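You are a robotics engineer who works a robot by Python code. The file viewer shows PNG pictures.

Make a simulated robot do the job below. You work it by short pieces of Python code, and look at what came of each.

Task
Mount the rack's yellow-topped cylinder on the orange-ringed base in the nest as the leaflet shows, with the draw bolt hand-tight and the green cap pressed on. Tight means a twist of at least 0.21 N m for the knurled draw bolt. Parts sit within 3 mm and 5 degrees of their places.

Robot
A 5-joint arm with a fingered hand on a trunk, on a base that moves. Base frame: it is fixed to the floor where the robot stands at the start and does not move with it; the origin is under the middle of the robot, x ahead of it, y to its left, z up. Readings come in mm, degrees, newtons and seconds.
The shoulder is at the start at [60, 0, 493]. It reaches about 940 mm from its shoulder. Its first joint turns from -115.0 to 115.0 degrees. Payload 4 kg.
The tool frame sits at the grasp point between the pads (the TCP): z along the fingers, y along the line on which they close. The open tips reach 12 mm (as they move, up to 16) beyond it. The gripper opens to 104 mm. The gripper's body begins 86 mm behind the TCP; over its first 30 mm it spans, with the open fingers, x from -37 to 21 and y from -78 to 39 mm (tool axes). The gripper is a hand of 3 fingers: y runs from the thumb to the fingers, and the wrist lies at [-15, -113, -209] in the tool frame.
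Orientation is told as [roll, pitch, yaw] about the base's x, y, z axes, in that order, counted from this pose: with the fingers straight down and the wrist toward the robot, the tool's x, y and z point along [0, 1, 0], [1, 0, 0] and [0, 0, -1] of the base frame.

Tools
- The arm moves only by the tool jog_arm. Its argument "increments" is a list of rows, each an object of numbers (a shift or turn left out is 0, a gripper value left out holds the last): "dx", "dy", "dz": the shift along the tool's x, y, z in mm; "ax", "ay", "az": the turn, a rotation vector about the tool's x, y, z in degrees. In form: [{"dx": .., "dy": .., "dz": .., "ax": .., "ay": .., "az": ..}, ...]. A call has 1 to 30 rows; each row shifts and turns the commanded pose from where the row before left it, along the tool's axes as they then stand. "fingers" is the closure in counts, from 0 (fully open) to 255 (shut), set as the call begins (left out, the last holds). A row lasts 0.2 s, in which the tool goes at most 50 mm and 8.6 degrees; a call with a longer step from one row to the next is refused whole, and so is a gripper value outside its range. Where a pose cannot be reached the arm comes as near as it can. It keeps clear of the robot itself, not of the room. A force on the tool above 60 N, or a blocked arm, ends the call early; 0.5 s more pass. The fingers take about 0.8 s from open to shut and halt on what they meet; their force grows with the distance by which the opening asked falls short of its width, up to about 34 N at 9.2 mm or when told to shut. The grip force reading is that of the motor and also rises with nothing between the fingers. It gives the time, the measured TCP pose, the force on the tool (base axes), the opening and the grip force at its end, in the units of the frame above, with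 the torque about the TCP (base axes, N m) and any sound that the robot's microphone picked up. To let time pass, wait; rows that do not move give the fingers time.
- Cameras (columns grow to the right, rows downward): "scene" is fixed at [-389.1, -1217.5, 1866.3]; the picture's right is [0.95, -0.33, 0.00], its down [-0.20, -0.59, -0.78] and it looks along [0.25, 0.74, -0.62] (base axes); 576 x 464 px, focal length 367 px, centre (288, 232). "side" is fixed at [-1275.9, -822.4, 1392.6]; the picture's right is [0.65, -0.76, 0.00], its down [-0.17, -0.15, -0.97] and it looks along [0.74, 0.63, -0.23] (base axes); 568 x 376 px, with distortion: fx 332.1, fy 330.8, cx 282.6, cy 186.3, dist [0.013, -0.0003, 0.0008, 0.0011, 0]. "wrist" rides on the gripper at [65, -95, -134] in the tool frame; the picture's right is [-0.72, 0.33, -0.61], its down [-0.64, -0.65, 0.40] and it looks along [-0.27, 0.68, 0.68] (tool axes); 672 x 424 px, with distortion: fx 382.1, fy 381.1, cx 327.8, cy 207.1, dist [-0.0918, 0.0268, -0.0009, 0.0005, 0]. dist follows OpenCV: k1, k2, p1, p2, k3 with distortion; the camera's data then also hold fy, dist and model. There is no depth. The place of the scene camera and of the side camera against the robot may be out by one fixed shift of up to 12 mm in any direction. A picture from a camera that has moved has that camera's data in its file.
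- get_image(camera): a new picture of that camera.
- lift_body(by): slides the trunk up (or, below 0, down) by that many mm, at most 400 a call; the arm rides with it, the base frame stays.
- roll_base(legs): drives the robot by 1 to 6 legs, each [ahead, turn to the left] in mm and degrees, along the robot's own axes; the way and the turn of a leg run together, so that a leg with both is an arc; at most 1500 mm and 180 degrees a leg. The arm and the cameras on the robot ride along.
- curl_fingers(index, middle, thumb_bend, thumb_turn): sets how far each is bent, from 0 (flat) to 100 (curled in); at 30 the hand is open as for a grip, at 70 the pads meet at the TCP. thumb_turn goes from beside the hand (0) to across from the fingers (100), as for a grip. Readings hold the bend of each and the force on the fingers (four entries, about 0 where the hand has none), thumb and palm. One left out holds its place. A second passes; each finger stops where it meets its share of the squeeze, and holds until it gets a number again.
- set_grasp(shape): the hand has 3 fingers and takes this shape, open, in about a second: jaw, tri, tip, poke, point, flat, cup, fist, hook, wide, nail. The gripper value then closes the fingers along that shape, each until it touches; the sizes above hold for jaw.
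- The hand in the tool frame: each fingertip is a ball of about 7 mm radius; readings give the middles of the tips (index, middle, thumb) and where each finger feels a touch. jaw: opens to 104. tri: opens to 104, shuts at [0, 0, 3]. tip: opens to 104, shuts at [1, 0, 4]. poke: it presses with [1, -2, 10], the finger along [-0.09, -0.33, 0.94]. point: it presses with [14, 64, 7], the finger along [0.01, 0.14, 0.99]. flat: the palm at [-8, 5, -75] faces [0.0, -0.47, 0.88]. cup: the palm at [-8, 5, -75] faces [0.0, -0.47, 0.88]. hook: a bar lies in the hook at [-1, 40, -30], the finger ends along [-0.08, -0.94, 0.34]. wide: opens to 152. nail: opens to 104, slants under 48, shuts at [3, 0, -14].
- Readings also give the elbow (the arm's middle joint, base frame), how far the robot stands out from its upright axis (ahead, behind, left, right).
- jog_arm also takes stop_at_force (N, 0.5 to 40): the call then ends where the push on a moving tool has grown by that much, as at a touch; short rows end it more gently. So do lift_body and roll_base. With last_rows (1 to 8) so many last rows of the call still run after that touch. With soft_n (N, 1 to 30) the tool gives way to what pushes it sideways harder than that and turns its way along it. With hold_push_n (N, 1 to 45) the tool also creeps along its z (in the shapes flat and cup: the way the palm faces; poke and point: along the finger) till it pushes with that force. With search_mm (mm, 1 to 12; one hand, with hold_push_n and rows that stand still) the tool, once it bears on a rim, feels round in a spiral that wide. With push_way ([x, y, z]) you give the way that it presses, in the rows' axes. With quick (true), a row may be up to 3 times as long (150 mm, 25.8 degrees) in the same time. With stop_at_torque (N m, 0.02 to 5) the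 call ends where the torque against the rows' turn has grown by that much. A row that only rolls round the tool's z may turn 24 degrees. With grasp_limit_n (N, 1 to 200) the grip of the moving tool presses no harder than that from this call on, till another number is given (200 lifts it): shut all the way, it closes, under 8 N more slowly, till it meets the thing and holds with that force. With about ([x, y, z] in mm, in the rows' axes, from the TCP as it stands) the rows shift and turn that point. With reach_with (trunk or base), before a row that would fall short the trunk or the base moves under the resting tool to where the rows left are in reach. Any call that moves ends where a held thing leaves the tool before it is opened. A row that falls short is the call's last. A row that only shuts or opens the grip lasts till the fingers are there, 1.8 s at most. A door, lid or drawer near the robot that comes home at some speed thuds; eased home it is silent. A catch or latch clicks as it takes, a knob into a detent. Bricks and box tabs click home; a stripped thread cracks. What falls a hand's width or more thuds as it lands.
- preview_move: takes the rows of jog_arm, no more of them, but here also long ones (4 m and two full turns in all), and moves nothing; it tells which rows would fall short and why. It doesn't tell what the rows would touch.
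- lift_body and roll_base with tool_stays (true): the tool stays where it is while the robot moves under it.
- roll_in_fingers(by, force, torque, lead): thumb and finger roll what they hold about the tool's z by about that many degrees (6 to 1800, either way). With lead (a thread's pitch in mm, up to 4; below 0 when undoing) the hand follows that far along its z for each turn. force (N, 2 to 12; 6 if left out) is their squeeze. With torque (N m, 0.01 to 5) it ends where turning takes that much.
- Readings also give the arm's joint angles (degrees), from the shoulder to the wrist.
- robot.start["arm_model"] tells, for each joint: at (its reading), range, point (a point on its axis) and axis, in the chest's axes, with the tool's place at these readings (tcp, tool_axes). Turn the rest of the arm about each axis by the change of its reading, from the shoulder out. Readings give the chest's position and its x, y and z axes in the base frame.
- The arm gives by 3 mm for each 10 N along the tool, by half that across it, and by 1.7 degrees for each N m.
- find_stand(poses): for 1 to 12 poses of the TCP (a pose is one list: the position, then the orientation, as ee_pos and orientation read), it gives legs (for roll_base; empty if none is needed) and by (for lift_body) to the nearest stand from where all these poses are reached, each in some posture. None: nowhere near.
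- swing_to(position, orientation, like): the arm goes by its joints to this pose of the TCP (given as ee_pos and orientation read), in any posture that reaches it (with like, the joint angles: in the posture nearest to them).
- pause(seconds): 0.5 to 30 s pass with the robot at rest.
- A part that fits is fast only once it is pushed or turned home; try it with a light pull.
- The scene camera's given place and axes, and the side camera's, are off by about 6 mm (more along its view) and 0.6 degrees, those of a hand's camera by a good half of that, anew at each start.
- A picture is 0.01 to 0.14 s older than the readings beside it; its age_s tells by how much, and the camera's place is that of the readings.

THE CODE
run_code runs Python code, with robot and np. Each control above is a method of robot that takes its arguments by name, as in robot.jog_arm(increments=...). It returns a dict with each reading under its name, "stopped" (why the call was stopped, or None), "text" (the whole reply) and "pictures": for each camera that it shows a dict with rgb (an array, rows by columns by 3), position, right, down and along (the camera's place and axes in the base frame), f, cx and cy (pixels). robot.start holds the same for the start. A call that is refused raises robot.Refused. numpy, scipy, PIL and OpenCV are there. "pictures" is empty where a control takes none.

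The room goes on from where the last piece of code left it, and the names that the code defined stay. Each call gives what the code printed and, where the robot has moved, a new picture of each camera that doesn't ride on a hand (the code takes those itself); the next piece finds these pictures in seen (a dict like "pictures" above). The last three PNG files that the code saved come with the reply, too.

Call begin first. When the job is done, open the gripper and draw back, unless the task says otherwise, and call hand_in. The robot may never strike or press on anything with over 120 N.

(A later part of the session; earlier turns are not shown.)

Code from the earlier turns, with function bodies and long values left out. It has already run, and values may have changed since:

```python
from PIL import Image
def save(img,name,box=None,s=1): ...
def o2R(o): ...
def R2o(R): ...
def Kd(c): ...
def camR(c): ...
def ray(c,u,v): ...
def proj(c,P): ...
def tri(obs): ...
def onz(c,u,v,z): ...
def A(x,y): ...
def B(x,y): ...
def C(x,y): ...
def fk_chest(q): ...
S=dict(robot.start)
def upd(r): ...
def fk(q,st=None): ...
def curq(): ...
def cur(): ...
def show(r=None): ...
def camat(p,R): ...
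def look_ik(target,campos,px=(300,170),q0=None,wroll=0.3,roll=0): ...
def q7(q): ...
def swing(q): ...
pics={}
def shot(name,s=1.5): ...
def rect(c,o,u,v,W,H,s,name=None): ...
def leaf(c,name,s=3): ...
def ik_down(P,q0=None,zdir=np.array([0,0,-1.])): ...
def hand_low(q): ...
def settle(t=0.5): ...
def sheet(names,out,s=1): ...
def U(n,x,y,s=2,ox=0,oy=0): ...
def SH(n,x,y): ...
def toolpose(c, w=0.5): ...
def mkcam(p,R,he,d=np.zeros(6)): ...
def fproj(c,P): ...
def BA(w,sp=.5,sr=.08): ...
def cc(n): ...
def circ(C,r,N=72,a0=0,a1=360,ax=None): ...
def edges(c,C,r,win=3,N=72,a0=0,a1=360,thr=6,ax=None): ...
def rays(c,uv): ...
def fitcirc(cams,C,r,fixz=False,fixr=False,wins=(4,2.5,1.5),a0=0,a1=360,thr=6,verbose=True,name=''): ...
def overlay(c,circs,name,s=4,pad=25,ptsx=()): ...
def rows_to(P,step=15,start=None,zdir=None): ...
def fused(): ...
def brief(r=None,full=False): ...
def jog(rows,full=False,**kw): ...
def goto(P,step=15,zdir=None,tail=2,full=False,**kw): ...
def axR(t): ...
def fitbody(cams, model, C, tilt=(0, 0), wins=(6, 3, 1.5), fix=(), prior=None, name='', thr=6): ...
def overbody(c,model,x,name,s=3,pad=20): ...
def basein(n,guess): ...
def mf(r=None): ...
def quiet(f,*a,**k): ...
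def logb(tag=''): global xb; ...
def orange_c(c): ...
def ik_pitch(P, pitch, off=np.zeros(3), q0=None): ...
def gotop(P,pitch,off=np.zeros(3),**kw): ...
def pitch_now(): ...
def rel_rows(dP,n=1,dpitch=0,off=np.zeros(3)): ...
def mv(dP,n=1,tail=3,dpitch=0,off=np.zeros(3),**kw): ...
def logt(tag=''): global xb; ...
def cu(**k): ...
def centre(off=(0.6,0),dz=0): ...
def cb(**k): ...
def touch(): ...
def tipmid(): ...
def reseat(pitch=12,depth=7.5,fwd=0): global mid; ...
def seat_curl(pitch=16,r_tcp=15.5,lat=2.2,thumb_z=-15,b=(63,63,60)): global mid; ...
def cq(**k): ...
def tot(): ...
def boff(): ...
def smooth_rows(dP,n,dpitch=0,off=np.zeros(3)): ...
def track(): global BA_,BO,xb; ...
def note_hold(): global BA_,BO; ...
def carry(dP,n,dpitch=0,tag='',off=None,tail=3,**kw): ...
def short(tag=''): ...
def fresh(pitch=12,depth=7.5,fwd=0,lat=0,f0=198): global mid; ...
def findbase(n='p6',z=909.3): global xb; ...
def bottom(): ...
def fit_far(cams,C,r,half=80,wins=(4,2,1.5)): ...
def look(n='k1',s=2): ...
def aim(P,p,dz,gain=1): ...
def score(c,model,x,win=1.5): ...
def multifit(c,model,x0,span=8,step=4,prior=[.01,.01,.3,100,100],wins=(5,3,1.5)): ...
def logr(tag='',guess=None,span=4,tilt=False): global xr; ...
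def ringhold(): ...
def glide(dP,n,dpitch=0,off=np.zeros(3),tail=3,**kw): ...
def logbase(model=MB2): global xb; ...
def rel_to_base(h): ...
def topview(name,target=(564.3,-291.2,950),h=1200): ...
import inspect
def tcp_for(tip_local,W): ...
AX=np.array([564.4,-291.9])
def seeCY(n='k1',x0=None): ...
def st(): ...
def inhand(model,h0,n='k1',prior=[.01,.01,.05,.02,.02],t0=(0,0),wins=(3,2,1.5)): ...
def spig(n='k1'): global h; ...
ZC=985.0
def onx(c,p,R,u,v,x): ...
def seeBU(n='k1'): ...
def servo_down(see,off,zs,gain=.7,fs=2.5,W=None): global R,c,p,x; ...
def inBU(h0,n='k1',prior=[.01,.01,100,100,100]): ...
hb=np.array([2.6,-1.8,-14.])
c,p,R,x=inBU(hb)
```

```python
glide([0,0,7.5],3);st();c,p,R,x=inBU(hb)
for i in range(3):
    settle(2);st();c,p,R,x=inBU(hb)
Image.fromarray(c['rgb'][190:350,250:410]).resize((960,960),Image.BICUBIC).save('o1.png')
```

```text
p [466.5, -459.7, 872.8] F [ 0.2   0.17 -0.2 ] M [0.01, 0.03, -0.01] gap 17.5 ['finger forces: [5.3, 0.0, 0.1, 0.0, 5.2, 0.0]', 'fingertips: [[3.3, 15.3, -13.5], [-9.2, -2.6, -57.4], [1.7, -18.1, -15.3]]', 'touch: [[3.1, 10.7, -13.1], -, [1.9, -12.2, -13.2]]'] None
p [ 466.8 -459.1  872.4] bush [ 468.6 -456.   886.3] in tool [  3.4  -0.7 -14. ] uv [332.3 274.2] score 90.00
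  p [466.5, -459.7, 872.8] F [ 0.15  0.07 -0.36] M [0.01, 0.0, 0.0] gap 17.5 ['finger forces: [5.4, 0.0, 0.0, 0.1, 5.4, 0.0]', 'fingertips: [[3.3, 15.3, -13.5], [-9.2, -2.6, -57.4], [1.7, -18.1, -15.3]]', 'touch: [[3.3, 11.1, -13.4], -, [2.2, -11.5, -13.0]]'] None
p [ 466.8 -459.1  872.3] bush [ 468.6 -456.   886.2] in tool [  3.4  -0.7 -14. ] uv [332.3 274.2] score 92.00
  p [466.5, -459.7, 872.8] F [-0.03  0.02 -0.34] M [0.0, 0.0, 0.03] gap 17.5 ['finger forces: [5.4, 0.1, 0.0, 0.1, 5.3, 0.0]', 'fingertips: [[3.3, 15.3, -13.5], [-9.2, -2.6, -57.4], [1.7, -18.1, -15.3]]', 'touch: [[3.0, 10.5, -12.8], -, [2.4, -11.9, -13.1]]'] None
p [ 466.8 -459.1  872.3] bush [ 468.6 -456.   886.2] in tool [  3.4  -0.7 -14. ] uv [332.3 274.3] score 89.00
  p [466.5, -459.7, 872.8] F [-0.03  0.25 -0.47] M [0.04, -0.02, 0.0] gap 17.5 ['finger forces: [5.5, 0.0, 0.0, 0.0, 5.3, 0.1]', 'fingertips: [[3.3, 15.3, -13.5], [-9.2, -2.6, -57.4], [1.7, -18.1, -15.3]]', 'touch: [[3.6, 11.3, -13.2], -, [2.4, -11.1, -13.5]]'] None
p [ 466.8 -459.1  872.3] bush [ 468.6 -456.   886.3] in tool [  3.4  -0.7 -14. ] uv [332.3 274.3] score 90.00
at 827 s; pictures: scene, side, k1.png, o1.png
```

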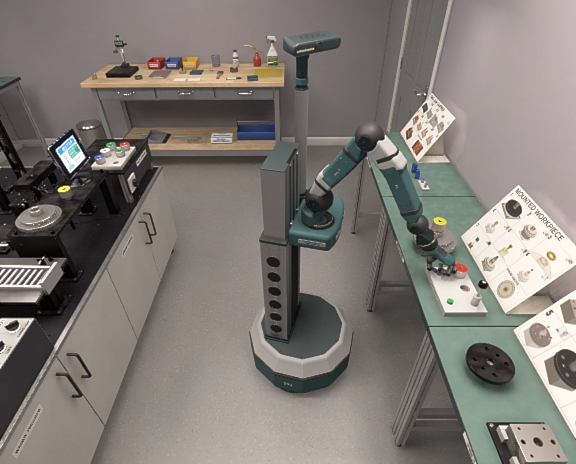

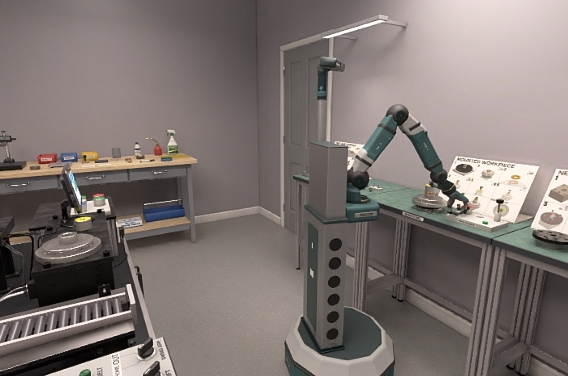

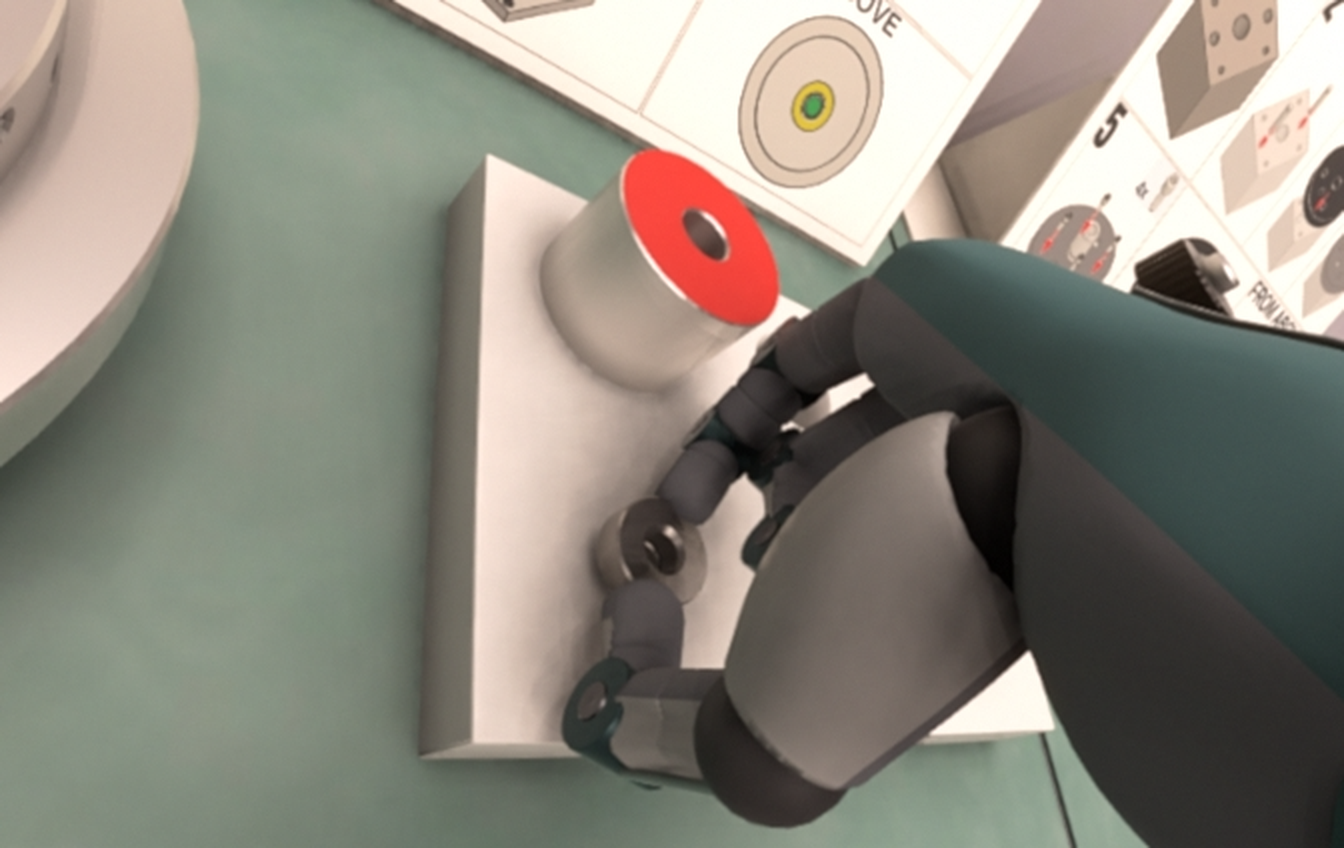

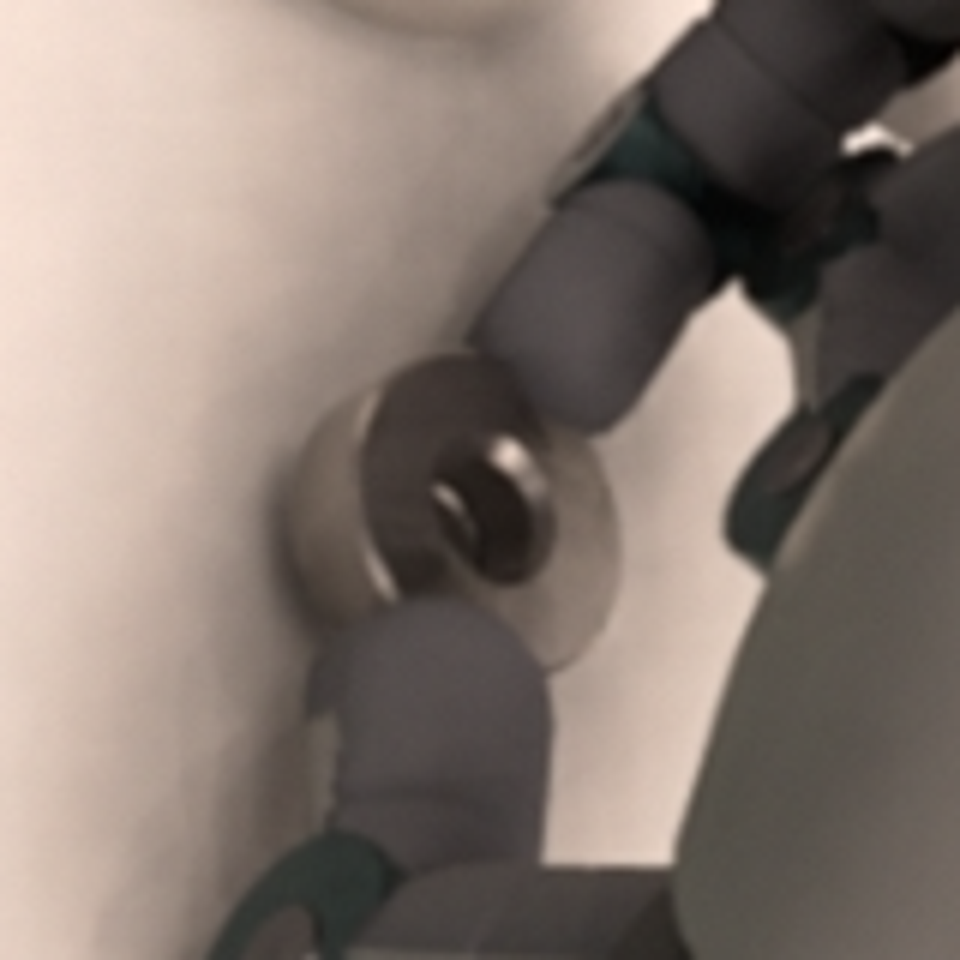

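```python
for d in (5,5,5):
    glide([0,0,d],3);st();c,p,R,x=inBU(hb)
    if S['stopped'] or S['finger_gap']<16.3: break
settle(2);st();c,p,R,x=inBU(hb)
Image.fromarray(c['rgb'][190:350,250:410]).resize((960,960),Image.BICUBIC).save('o1.png')
```

```text
p [465.8, -460.4, 878.1] F [-0.04 -0.18 -0.58] M [0.02, -0.01, 0.0] gap 17.5 ['finger forces: [5.5, 0.0, 0.0, 0.1, 5.3, 0.0]', 'fingertips: [[3.3, 15.3, -13.5], [-9.2, -2.6, -57.4], [1.7, -18.1, -15.3]]', 'touch: [[2.9, 11.2, -13.4], -, [1.5, -11.3, -12.5]]'] None
p [ 465.3 -459.9  877.4] bush [ 467.2 -456.7  891.4] in tool [  3.5  -0.7 -14. ] uv [332.2 274.1] score 67.00
  p [465.0, -459.4, 881.8] F [-0.2   0.03  0.05] M [-0.03, 0.02, -0.01] gap 17.5 ['finger forces: [5.4, 0.0, 0.0, 0.0, 5.3, 0.0]', 'fingertips: [[3.3, 15.3, -13.5], [-9.2, -2.6, -57.4], [1.7, -18.1, -15.3]]', 'touch: [[3.4, 10.7, -12.7], -, [2.5, -11.8, -13.0]]'] None
p [ 465.8 -458.8  881.5] bush [ 467.7 -455.7  895.4] in tool [  3.5  -0.6 -14. ] uv [332.2 273.9] score 59.00
  p [465.6, -459.3, 886.1] F [ 0.01  0.17 -0.09] M [0.02, 0.01, -0.04] gap 17.5 ['finger forces: [5.4, 0.0, 0.0, 0.1, 5.3, 0.0]', 'fingertips: [[3.3, 15.3, -13.5], [-9.2, -2.6, -57.4], [1.7, -18.1, -15.3]]', 'touch: [[1.9, 10.8, -12.6], -, [2.4, -11.9, -13.3]]'] None
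p [ 466.4 -459.2  886.2] bush [ 468.1 -455.9  900.1] in tool [  3.4  -0.9 -14. ] uv [332.2 274.6] score 60.00
  p [465.6, -459.3, 886.1] F [ 0.12  0.04 -0.39] M [-0.01, 0.04, -0.02] gap 17.5 ['finger forces: [5.5, 0.0, 0.0, 0.0, 5.4, 0.1]', 'fingertips: [[3.3, 15.3, -13.5], [-9.2, -2.6, -57.4], [1.7, -18.1, -15.3]]', 'touch: [[2.9, 10.6, -12.4], -, [1.4, -11.7, -12.6]]'] None
p [ 466.4 -459.2  886.2] bush [ 468.2 -456.   900.1] in tool [  3.5  -0.8 -14. ] uv [332.2 274.3] score 59.00
at 833 s; pictures: scene, side, k1.png, o1.png
```

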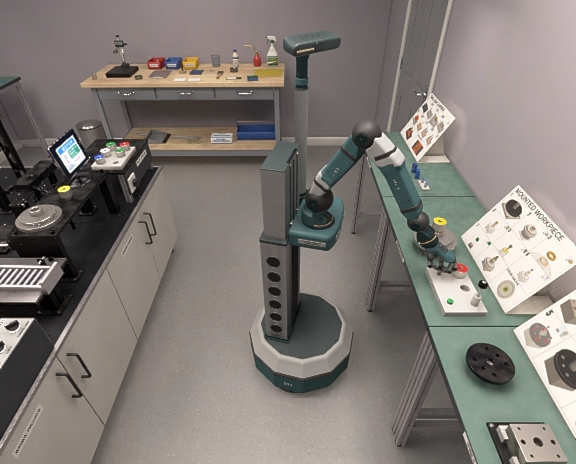

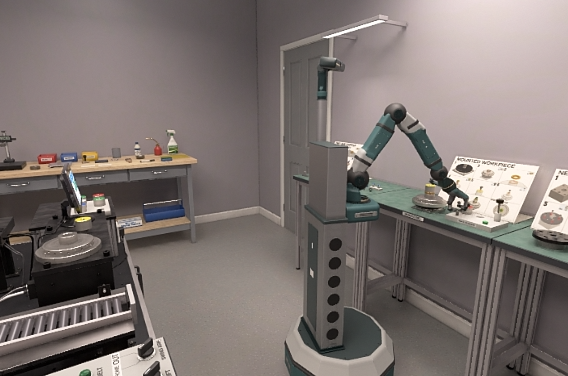

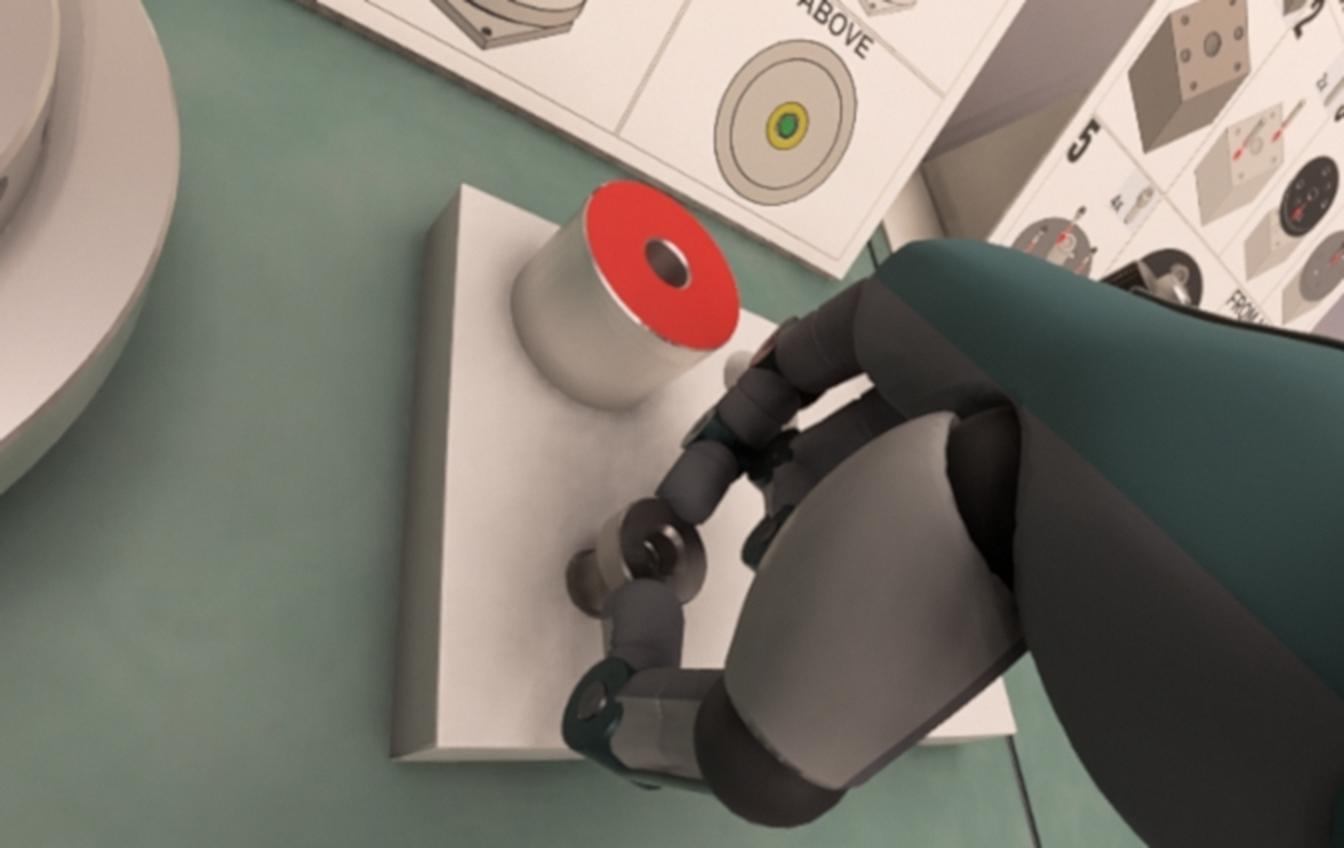

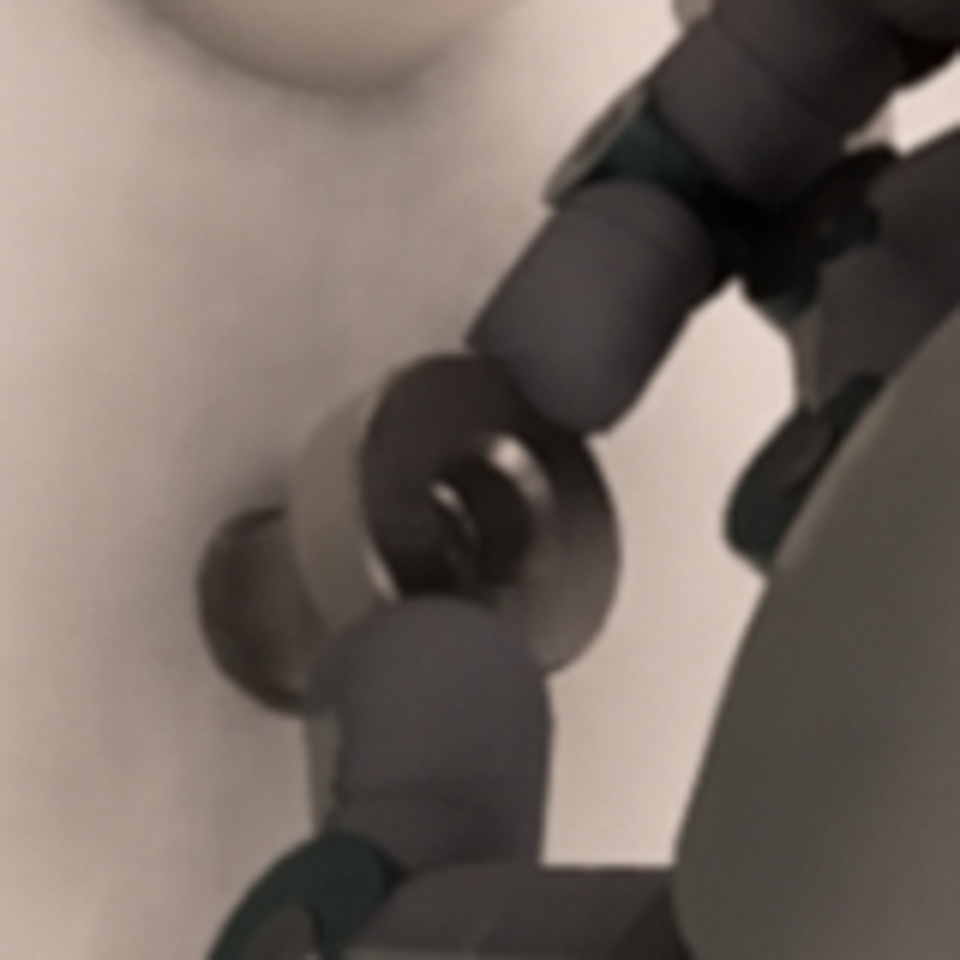

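```python
for d in (6,10):
    glide([0,0,d],3);st();c,p,R,x=inBU(hb)
    if S['stopped'] or S['finger_gap']<16.3: break
Image.fromarray(c['rgb'][210:330,260:380]).resize((960,960),Image.BICUBIC).save('o1.png')
pics['bh']=pics['k1']
xx=p+R@np.array([3.0,-0.2,-13.2])
overlay(c,[np.r_[xx,11.8],np.r_[xx,5.38],np.r_[xx-[0,0,8],12],np.r_[xx-[0,0,24],6.8]],'o2.png',s=9,pad=12);
```

```text
p [465.6, -459.5, 893.2] F [ 0.19  0.08 -0.33] M [0.02, -0.01, -0.03] gap 17.5 ['finger forces: [5.4, 0.0, 0.0, 0.1, 5.4, 0.0]', 'fingertips: [[3.3, 15.3, -13.5], [-9.2, -2.6, -57.4], [1.7, -18.1, -15.3]]', 'touch: [[2.4, 11.4, -12.4], -, [1.8, -12.2, -12.9]]'] None
p [ 465.7 -459.3  893.2] bush [ 467.8 -456.3  907.1] in tool [  3.5  -0.4 -14. ] uv [332.4 273.7] score 53.00
  p [466.7, -459.8, 903.7] F [ 0.11 -0.14 -0.17] M [0.0, 0.01, 0.0] gap 17.5 ['finger forces: [5.3, 0.0, 0.0, 0.1, 5.3, 0.0]', 'fingertips: [[3.3, 15.3, -13.5], [-9.2, -2.6, -57.4], [1.7, -18.1, -15.3]]', 'touch: [[3.1, 11.4, -13.4], -, [1.1, -11.7, -13.7]]'] None
p [ 466.5 -459.3  903.6] bush [ 468.2 -455.9  917.5] in tool [  3.5  -0.9 -14. ] uv [332.  274.4] score 59.00
at 836 s; pictures: scene, side, k1.png, o1.png, o2.png
```

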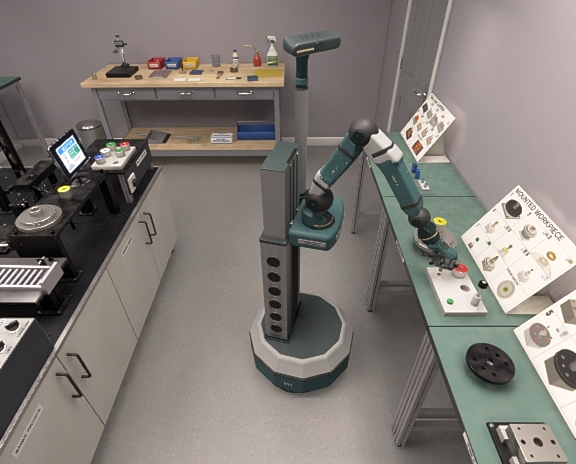

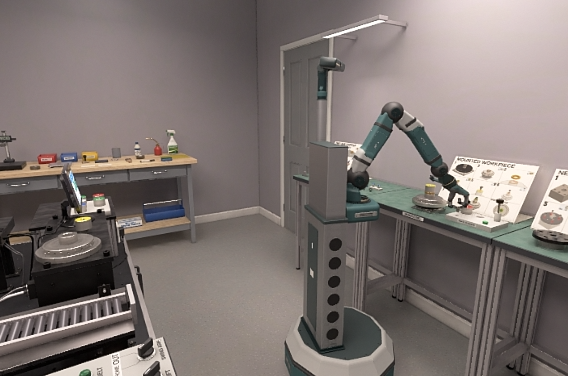

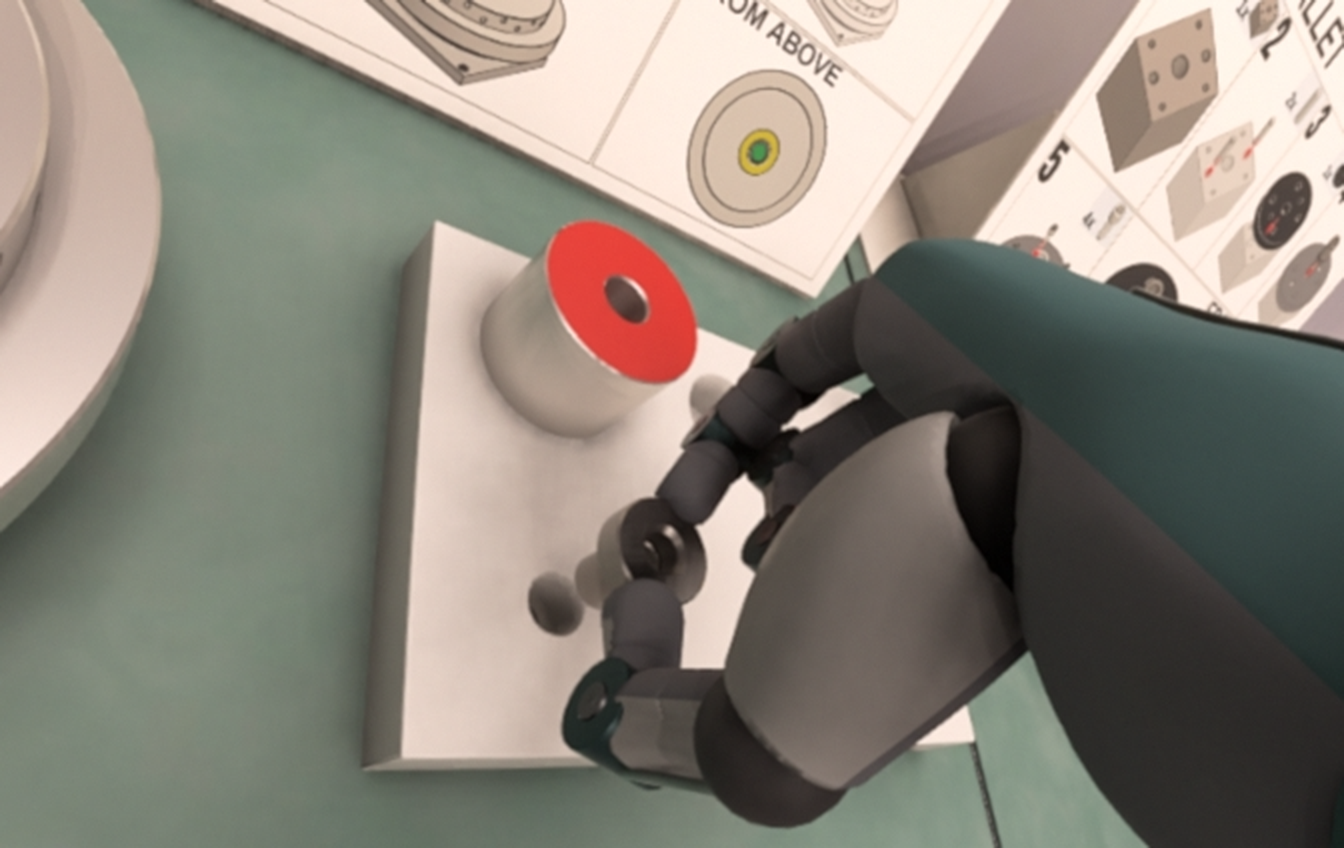

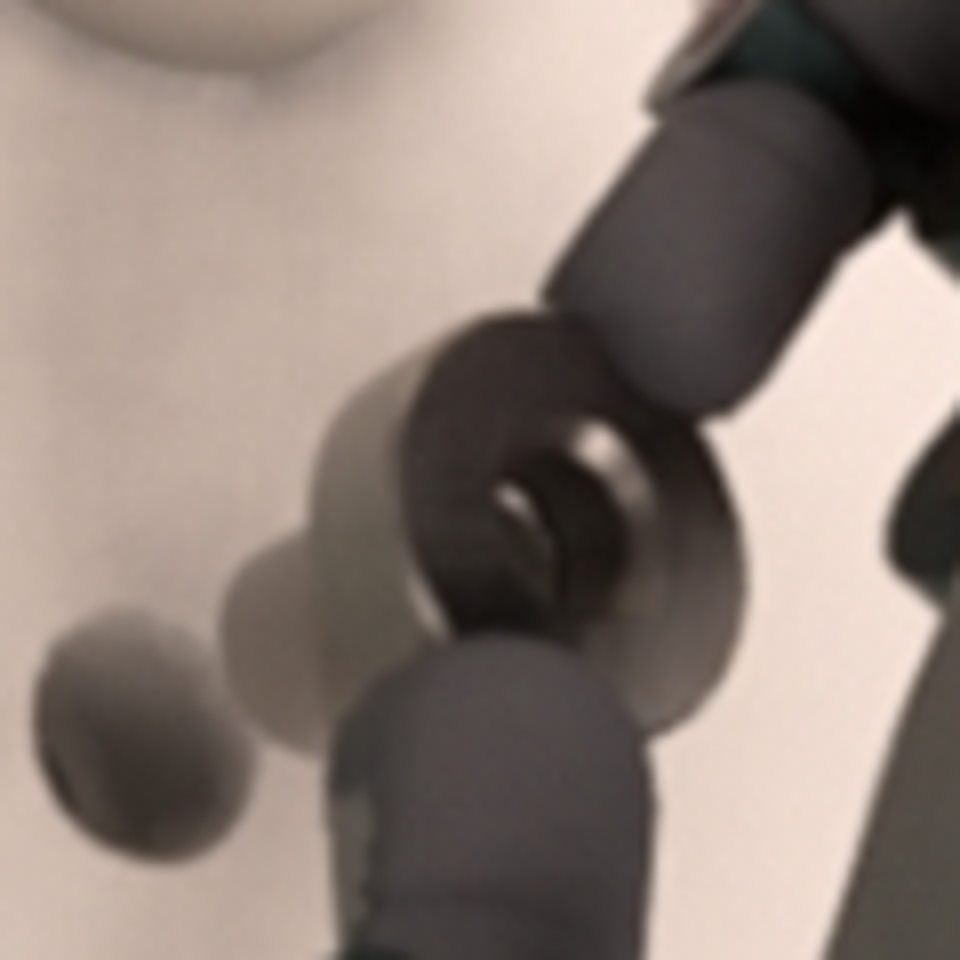

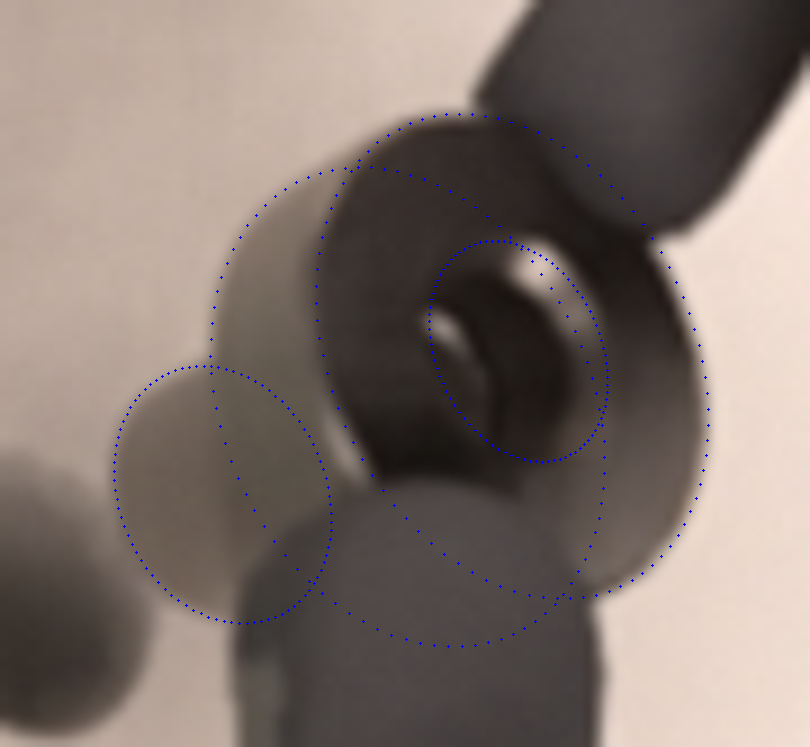

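```python
hb=np.array([3.0,-0.2,-13.2])
glide([0,0,128],22);st()
assert not S['stopped'] and S['finger_gap']>16.5
p,R=fused();print(pitch_now())
d=np.r_[AX-(p+R@hb)[:2],0]
glide(d,26,off=hb);st();print(pitch_now())
MU2=[(0,11.8),(-8,12),(-24,6.8)]
def seeB2(n='k1'):
    c,(p,R)=look(n)
    xb=quiet(fitbody,[c],MU2,p+R@hb,(0,0),prior=[.05,.05,100,.02,.02],wins=(1.5,1.2,1))
    s,xc=multifit(c,[(0,24.7),(0,7.3)],np.r_[AX,ZC,0,0],span=2,step=2,prior=[.01,.01,100,100,100],wins=(3,2,1.5))
    tip=xb[:3]-axR(xb[3:])[:,2]*24
    print('p',p.round(1),'pitch %.1f'%pitch_now(),'bush',xb.round(1),'h',((xb[:3]-p)@R).round(1),'tip',tip.round(1),'cyl',xc[:2].round(1),'e',(xc[:2]-tip[:2]).round(1),'F',mf(),'gap',S['finger_gap'])
    return c,p,R,xb,xc,tip
c,p,R,xb,xc,tip=seeB2()
def ov():
    overlay(c,[np.r_[xb[:3],11.8],np.r_[tip,6.8],np.r_[xc[:3],7.3],np.r_[xc[:3],24.7]],'o2.png',s=7,pad=12)
ov()
```

```text
p [466.8, -458.9, 1031.4] F [ 0.04 -0.31 -0.02] M [0.01, -0.02, -0.01] gap 17.4 ['finger forces: [5.0, 0.0, 0.0, 0.1, 4.8, 0.0]', 'fingertips: [[2.7, 14.7, -13.2], [-9.2, -2.6, -57.4], [3.3, -17.7, -14.3]]', 'touch: [[3.2, 10.7, -11.8], -, [2.6, -13.8, -12.9]]'] None
2.1
  p [562.8, -294.5, 1030.6] F [ 0.1   0.32 -0.21] M [0.03, -0.01, 0.0] gap 17.6 ['finger forces: [4.6, 0.1, 0.0, 0.0, 5.0, 0.0]', 'fingertips: [[2.7, 14.7, -13.2], [-9.2, -2.6, -57.4], [2.5, -18.9, -15.8]]', 'touch: [[2.1, 10.4, -10.4], -, [1.0, -12.1, -8.9]]'] None
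1.7999999999999998
p [ 562.8 -295.2 1031.3] pitch 1.8 bush [ 562.6 -290.5 1044.5   -5.9   -5.6] h [  4.1  -2.  -13.3] tip [ 564.9 -292.9 1020.7] cyl [ 563.9 -291.1] e [-1.   1.8] F [ 0.1   0.32 -0.21] gap 17.6
at 847 s; pictures: scene, side, k1.png, o2.png
```

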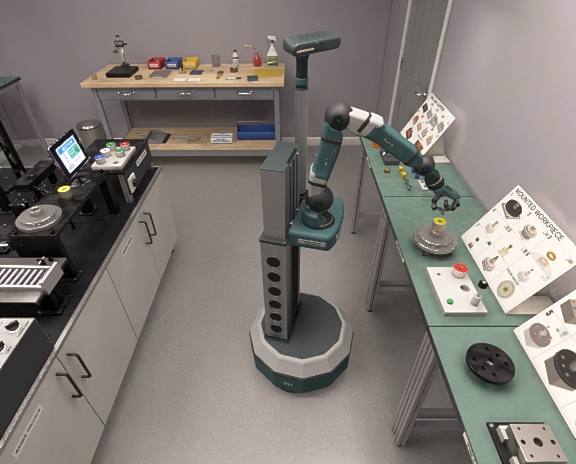

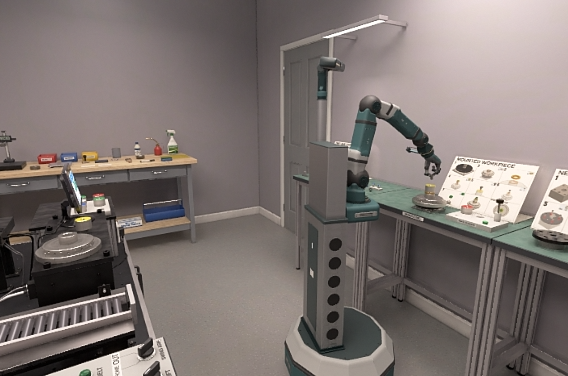

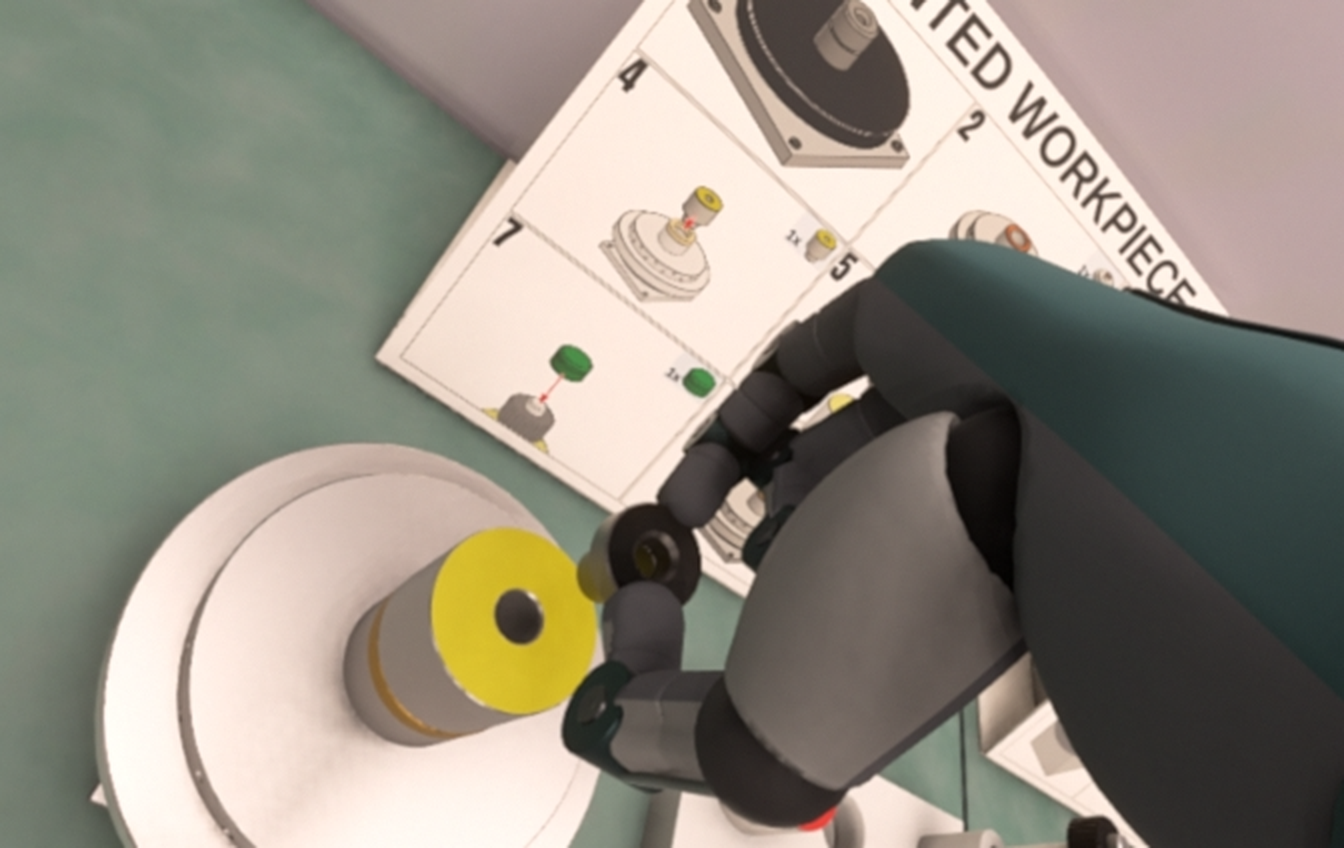

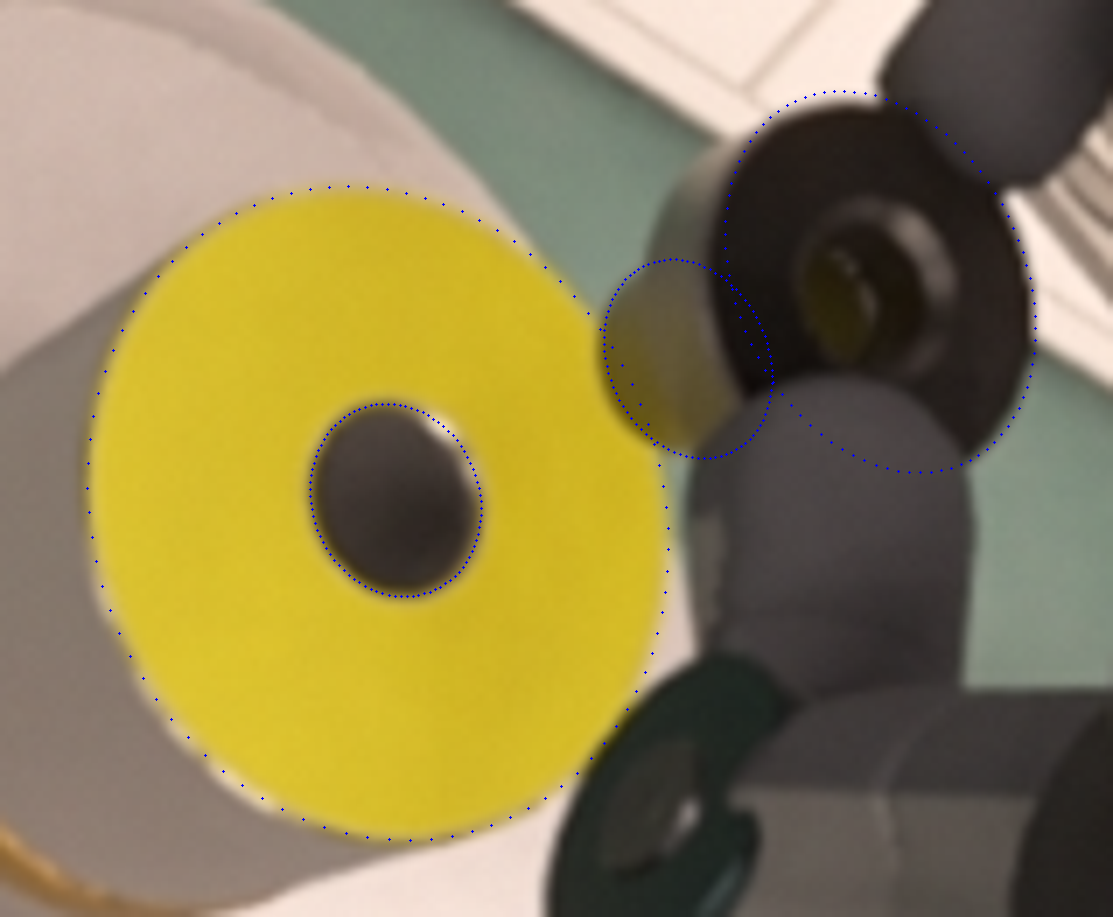

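```python
MU3=[(0,11.7),(0,5.38),(-7.7,12),(-24,6.8)]
def fitB(c,p,R,hz,verbose=True):
    best=None
    cam=c['position']
    for ty in (-10,-5,0,5):
      for tx in (-10,-5,0,5):
        for dx in (-1,1):
          for dy in (-1.5,0):
            try: x=quiet(fitbody,[c],MU3,p+R@np.array([2.5+dx,-0.5+dy,hz]),(tx,ty),prior=[.01,.01,100,.005,.005],wins=(2,1.5,1),thr=3)
            except Exception: continue
            s=score(c,MU3,x)
            if best is None or s>best[0]: best=(s,x)
    s,x=best;A=axR(x[3:])
    if verbose: print(hz,s,x.round(1),'h',((x[:3]-p)@R).round(1),'axis in tool',(A[:,2]@R).round(2),'tip',(x[:3]-A[:,2]*24).round(1))
    return x
for hz in (-9,-10.5,-12): x=fitB(c,p,R,hz)
x=fitB(c,p,R,-10.5)
overbody(c,MU3,x,'o1.png',s=12,pad=8)
im=c['rgb'][240:320,280:360].astype(float);Image.fromarray((255*(im/255)**.55).astype(np.uint8)).resize((960,960),Image.BICUBIC).save('o2.png')
```

```text
-9 101 [ 563.7 -292.8 1040.3   -6.8   -6.9] h [ 2.5  0.  -9. ] axis in tool [ 0.05 -0.13 -0.99] tip [ 566.6 -295.7 1016.6]
-10.5 110 [ 563.  -291.8 1041.8   -6.8   -7.4] h [  3.1  -1.1 -10.5] axis in tool [ 0.05 -0.14 -0.99] tip [ 566.  -294.7 1018.1]
-12 121 [ 562.3 -290.9 1043.2   -6.7   -7.8] h [  3.6  -2.1 -12. ] axis in tool [ 0.04 -0.14 -0.99] tip [ 565.5 -293.7 1019.6]
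-10.5 110 [ 563.  -291.8 1041.8   -6.8   -7.4] h [  3.1  -1.1 -10.5] axis in tool [ 0.05 -0.14 -0.99] tip [ 566.  -294.7 1018.1]
at 847 s; pictures: o1.png, o2.png
```

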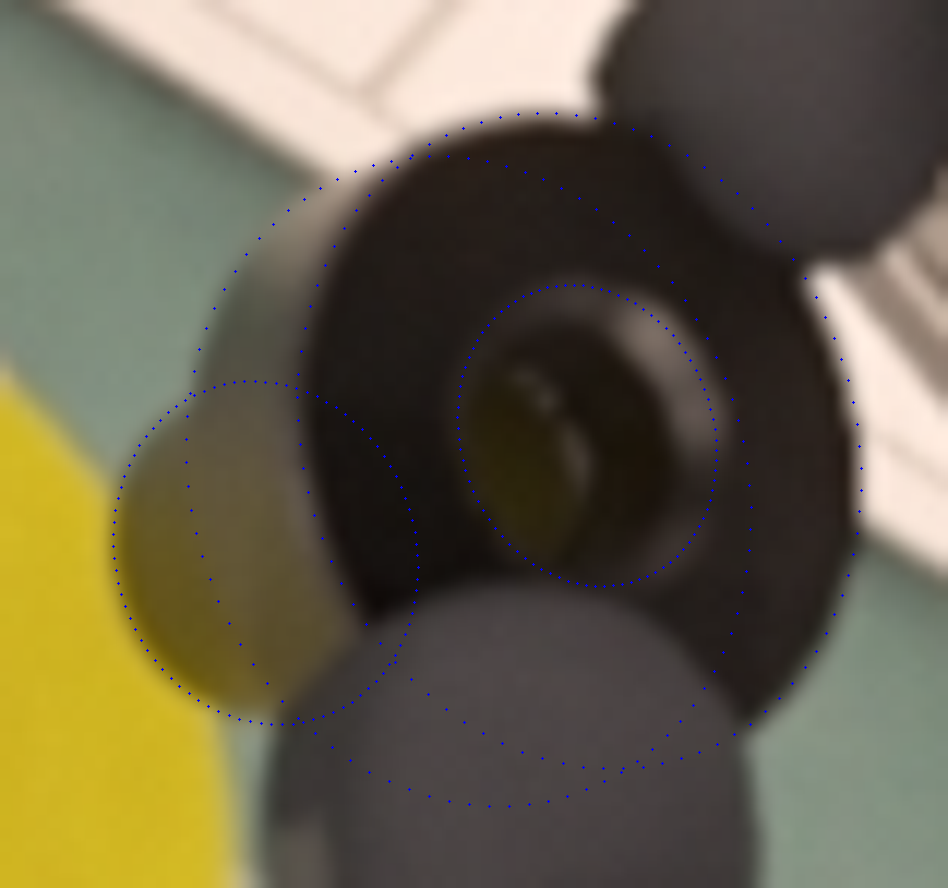

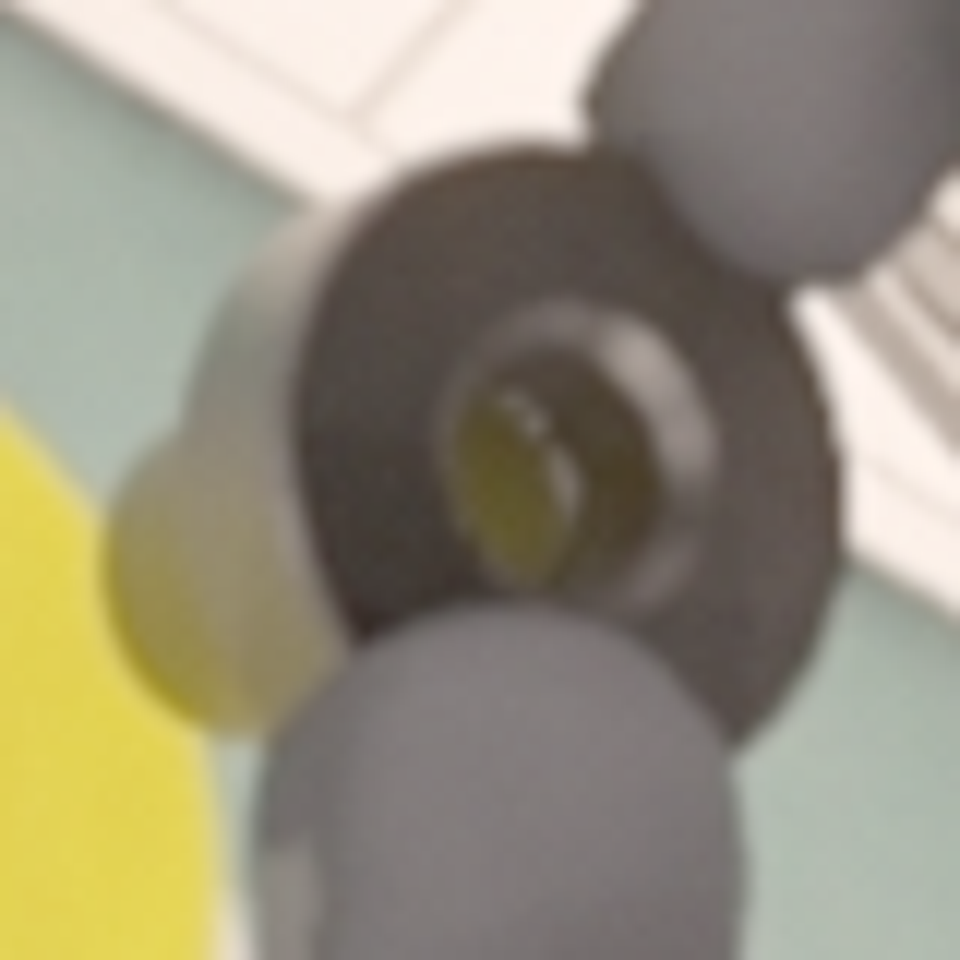

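```python
ht=np.array([1.9,2.3,13.2])
tip=p+R@ht
glide(np.r_[xc[:2]-tip[:2],990.5-tip[2]],12,dpitch=-9,off=ht);st();print(pitch_now())
c,(p,R)=look('k1')
x=fitB(c,p,R,-10.5)
s,xc=multifit(c,[(0,24.7),(0,7.3)],np.r_[AX,ZC,0,0],span=2,step=2,prior=[.01,.01,100,100,100],wins=(3,2,1.5));print(xc)
overbody(c,MU3,x,'o1.png',s=12,pad=14)
```

```text
p [562.9, -293.0, 1003.7] F [-0.02 -0.41 -0.1 ] M [0.03, 0.01, 0.0] gap 17.6 ['finger forces: [4.8, 0.0, 0.1, 0.0, 4.9, 0.0]', 'fingertips: [[2.7, 14.7, -13.2], [-9.2, -2.6, -57.4], [2.5, -18.9, -15.8]]', 'touch: [[2.0, 10.0, -9.4], -, [1.0, -13.4, -8.3]]'] None
-6.900000000000001
-10.5 100 [ 564.3 -290.8 1014.3   -2.1   -0.4] h [  2.9  -1.3 -10.6] axis in tool [ 0.03 -0.14 -0.99] tip [ 564.5 -291.7  990.3]
[ 563.939 -291.695  985.       0.       0.   ]
at 850 s; pictures: scene, side, k1.png, o1.png
```

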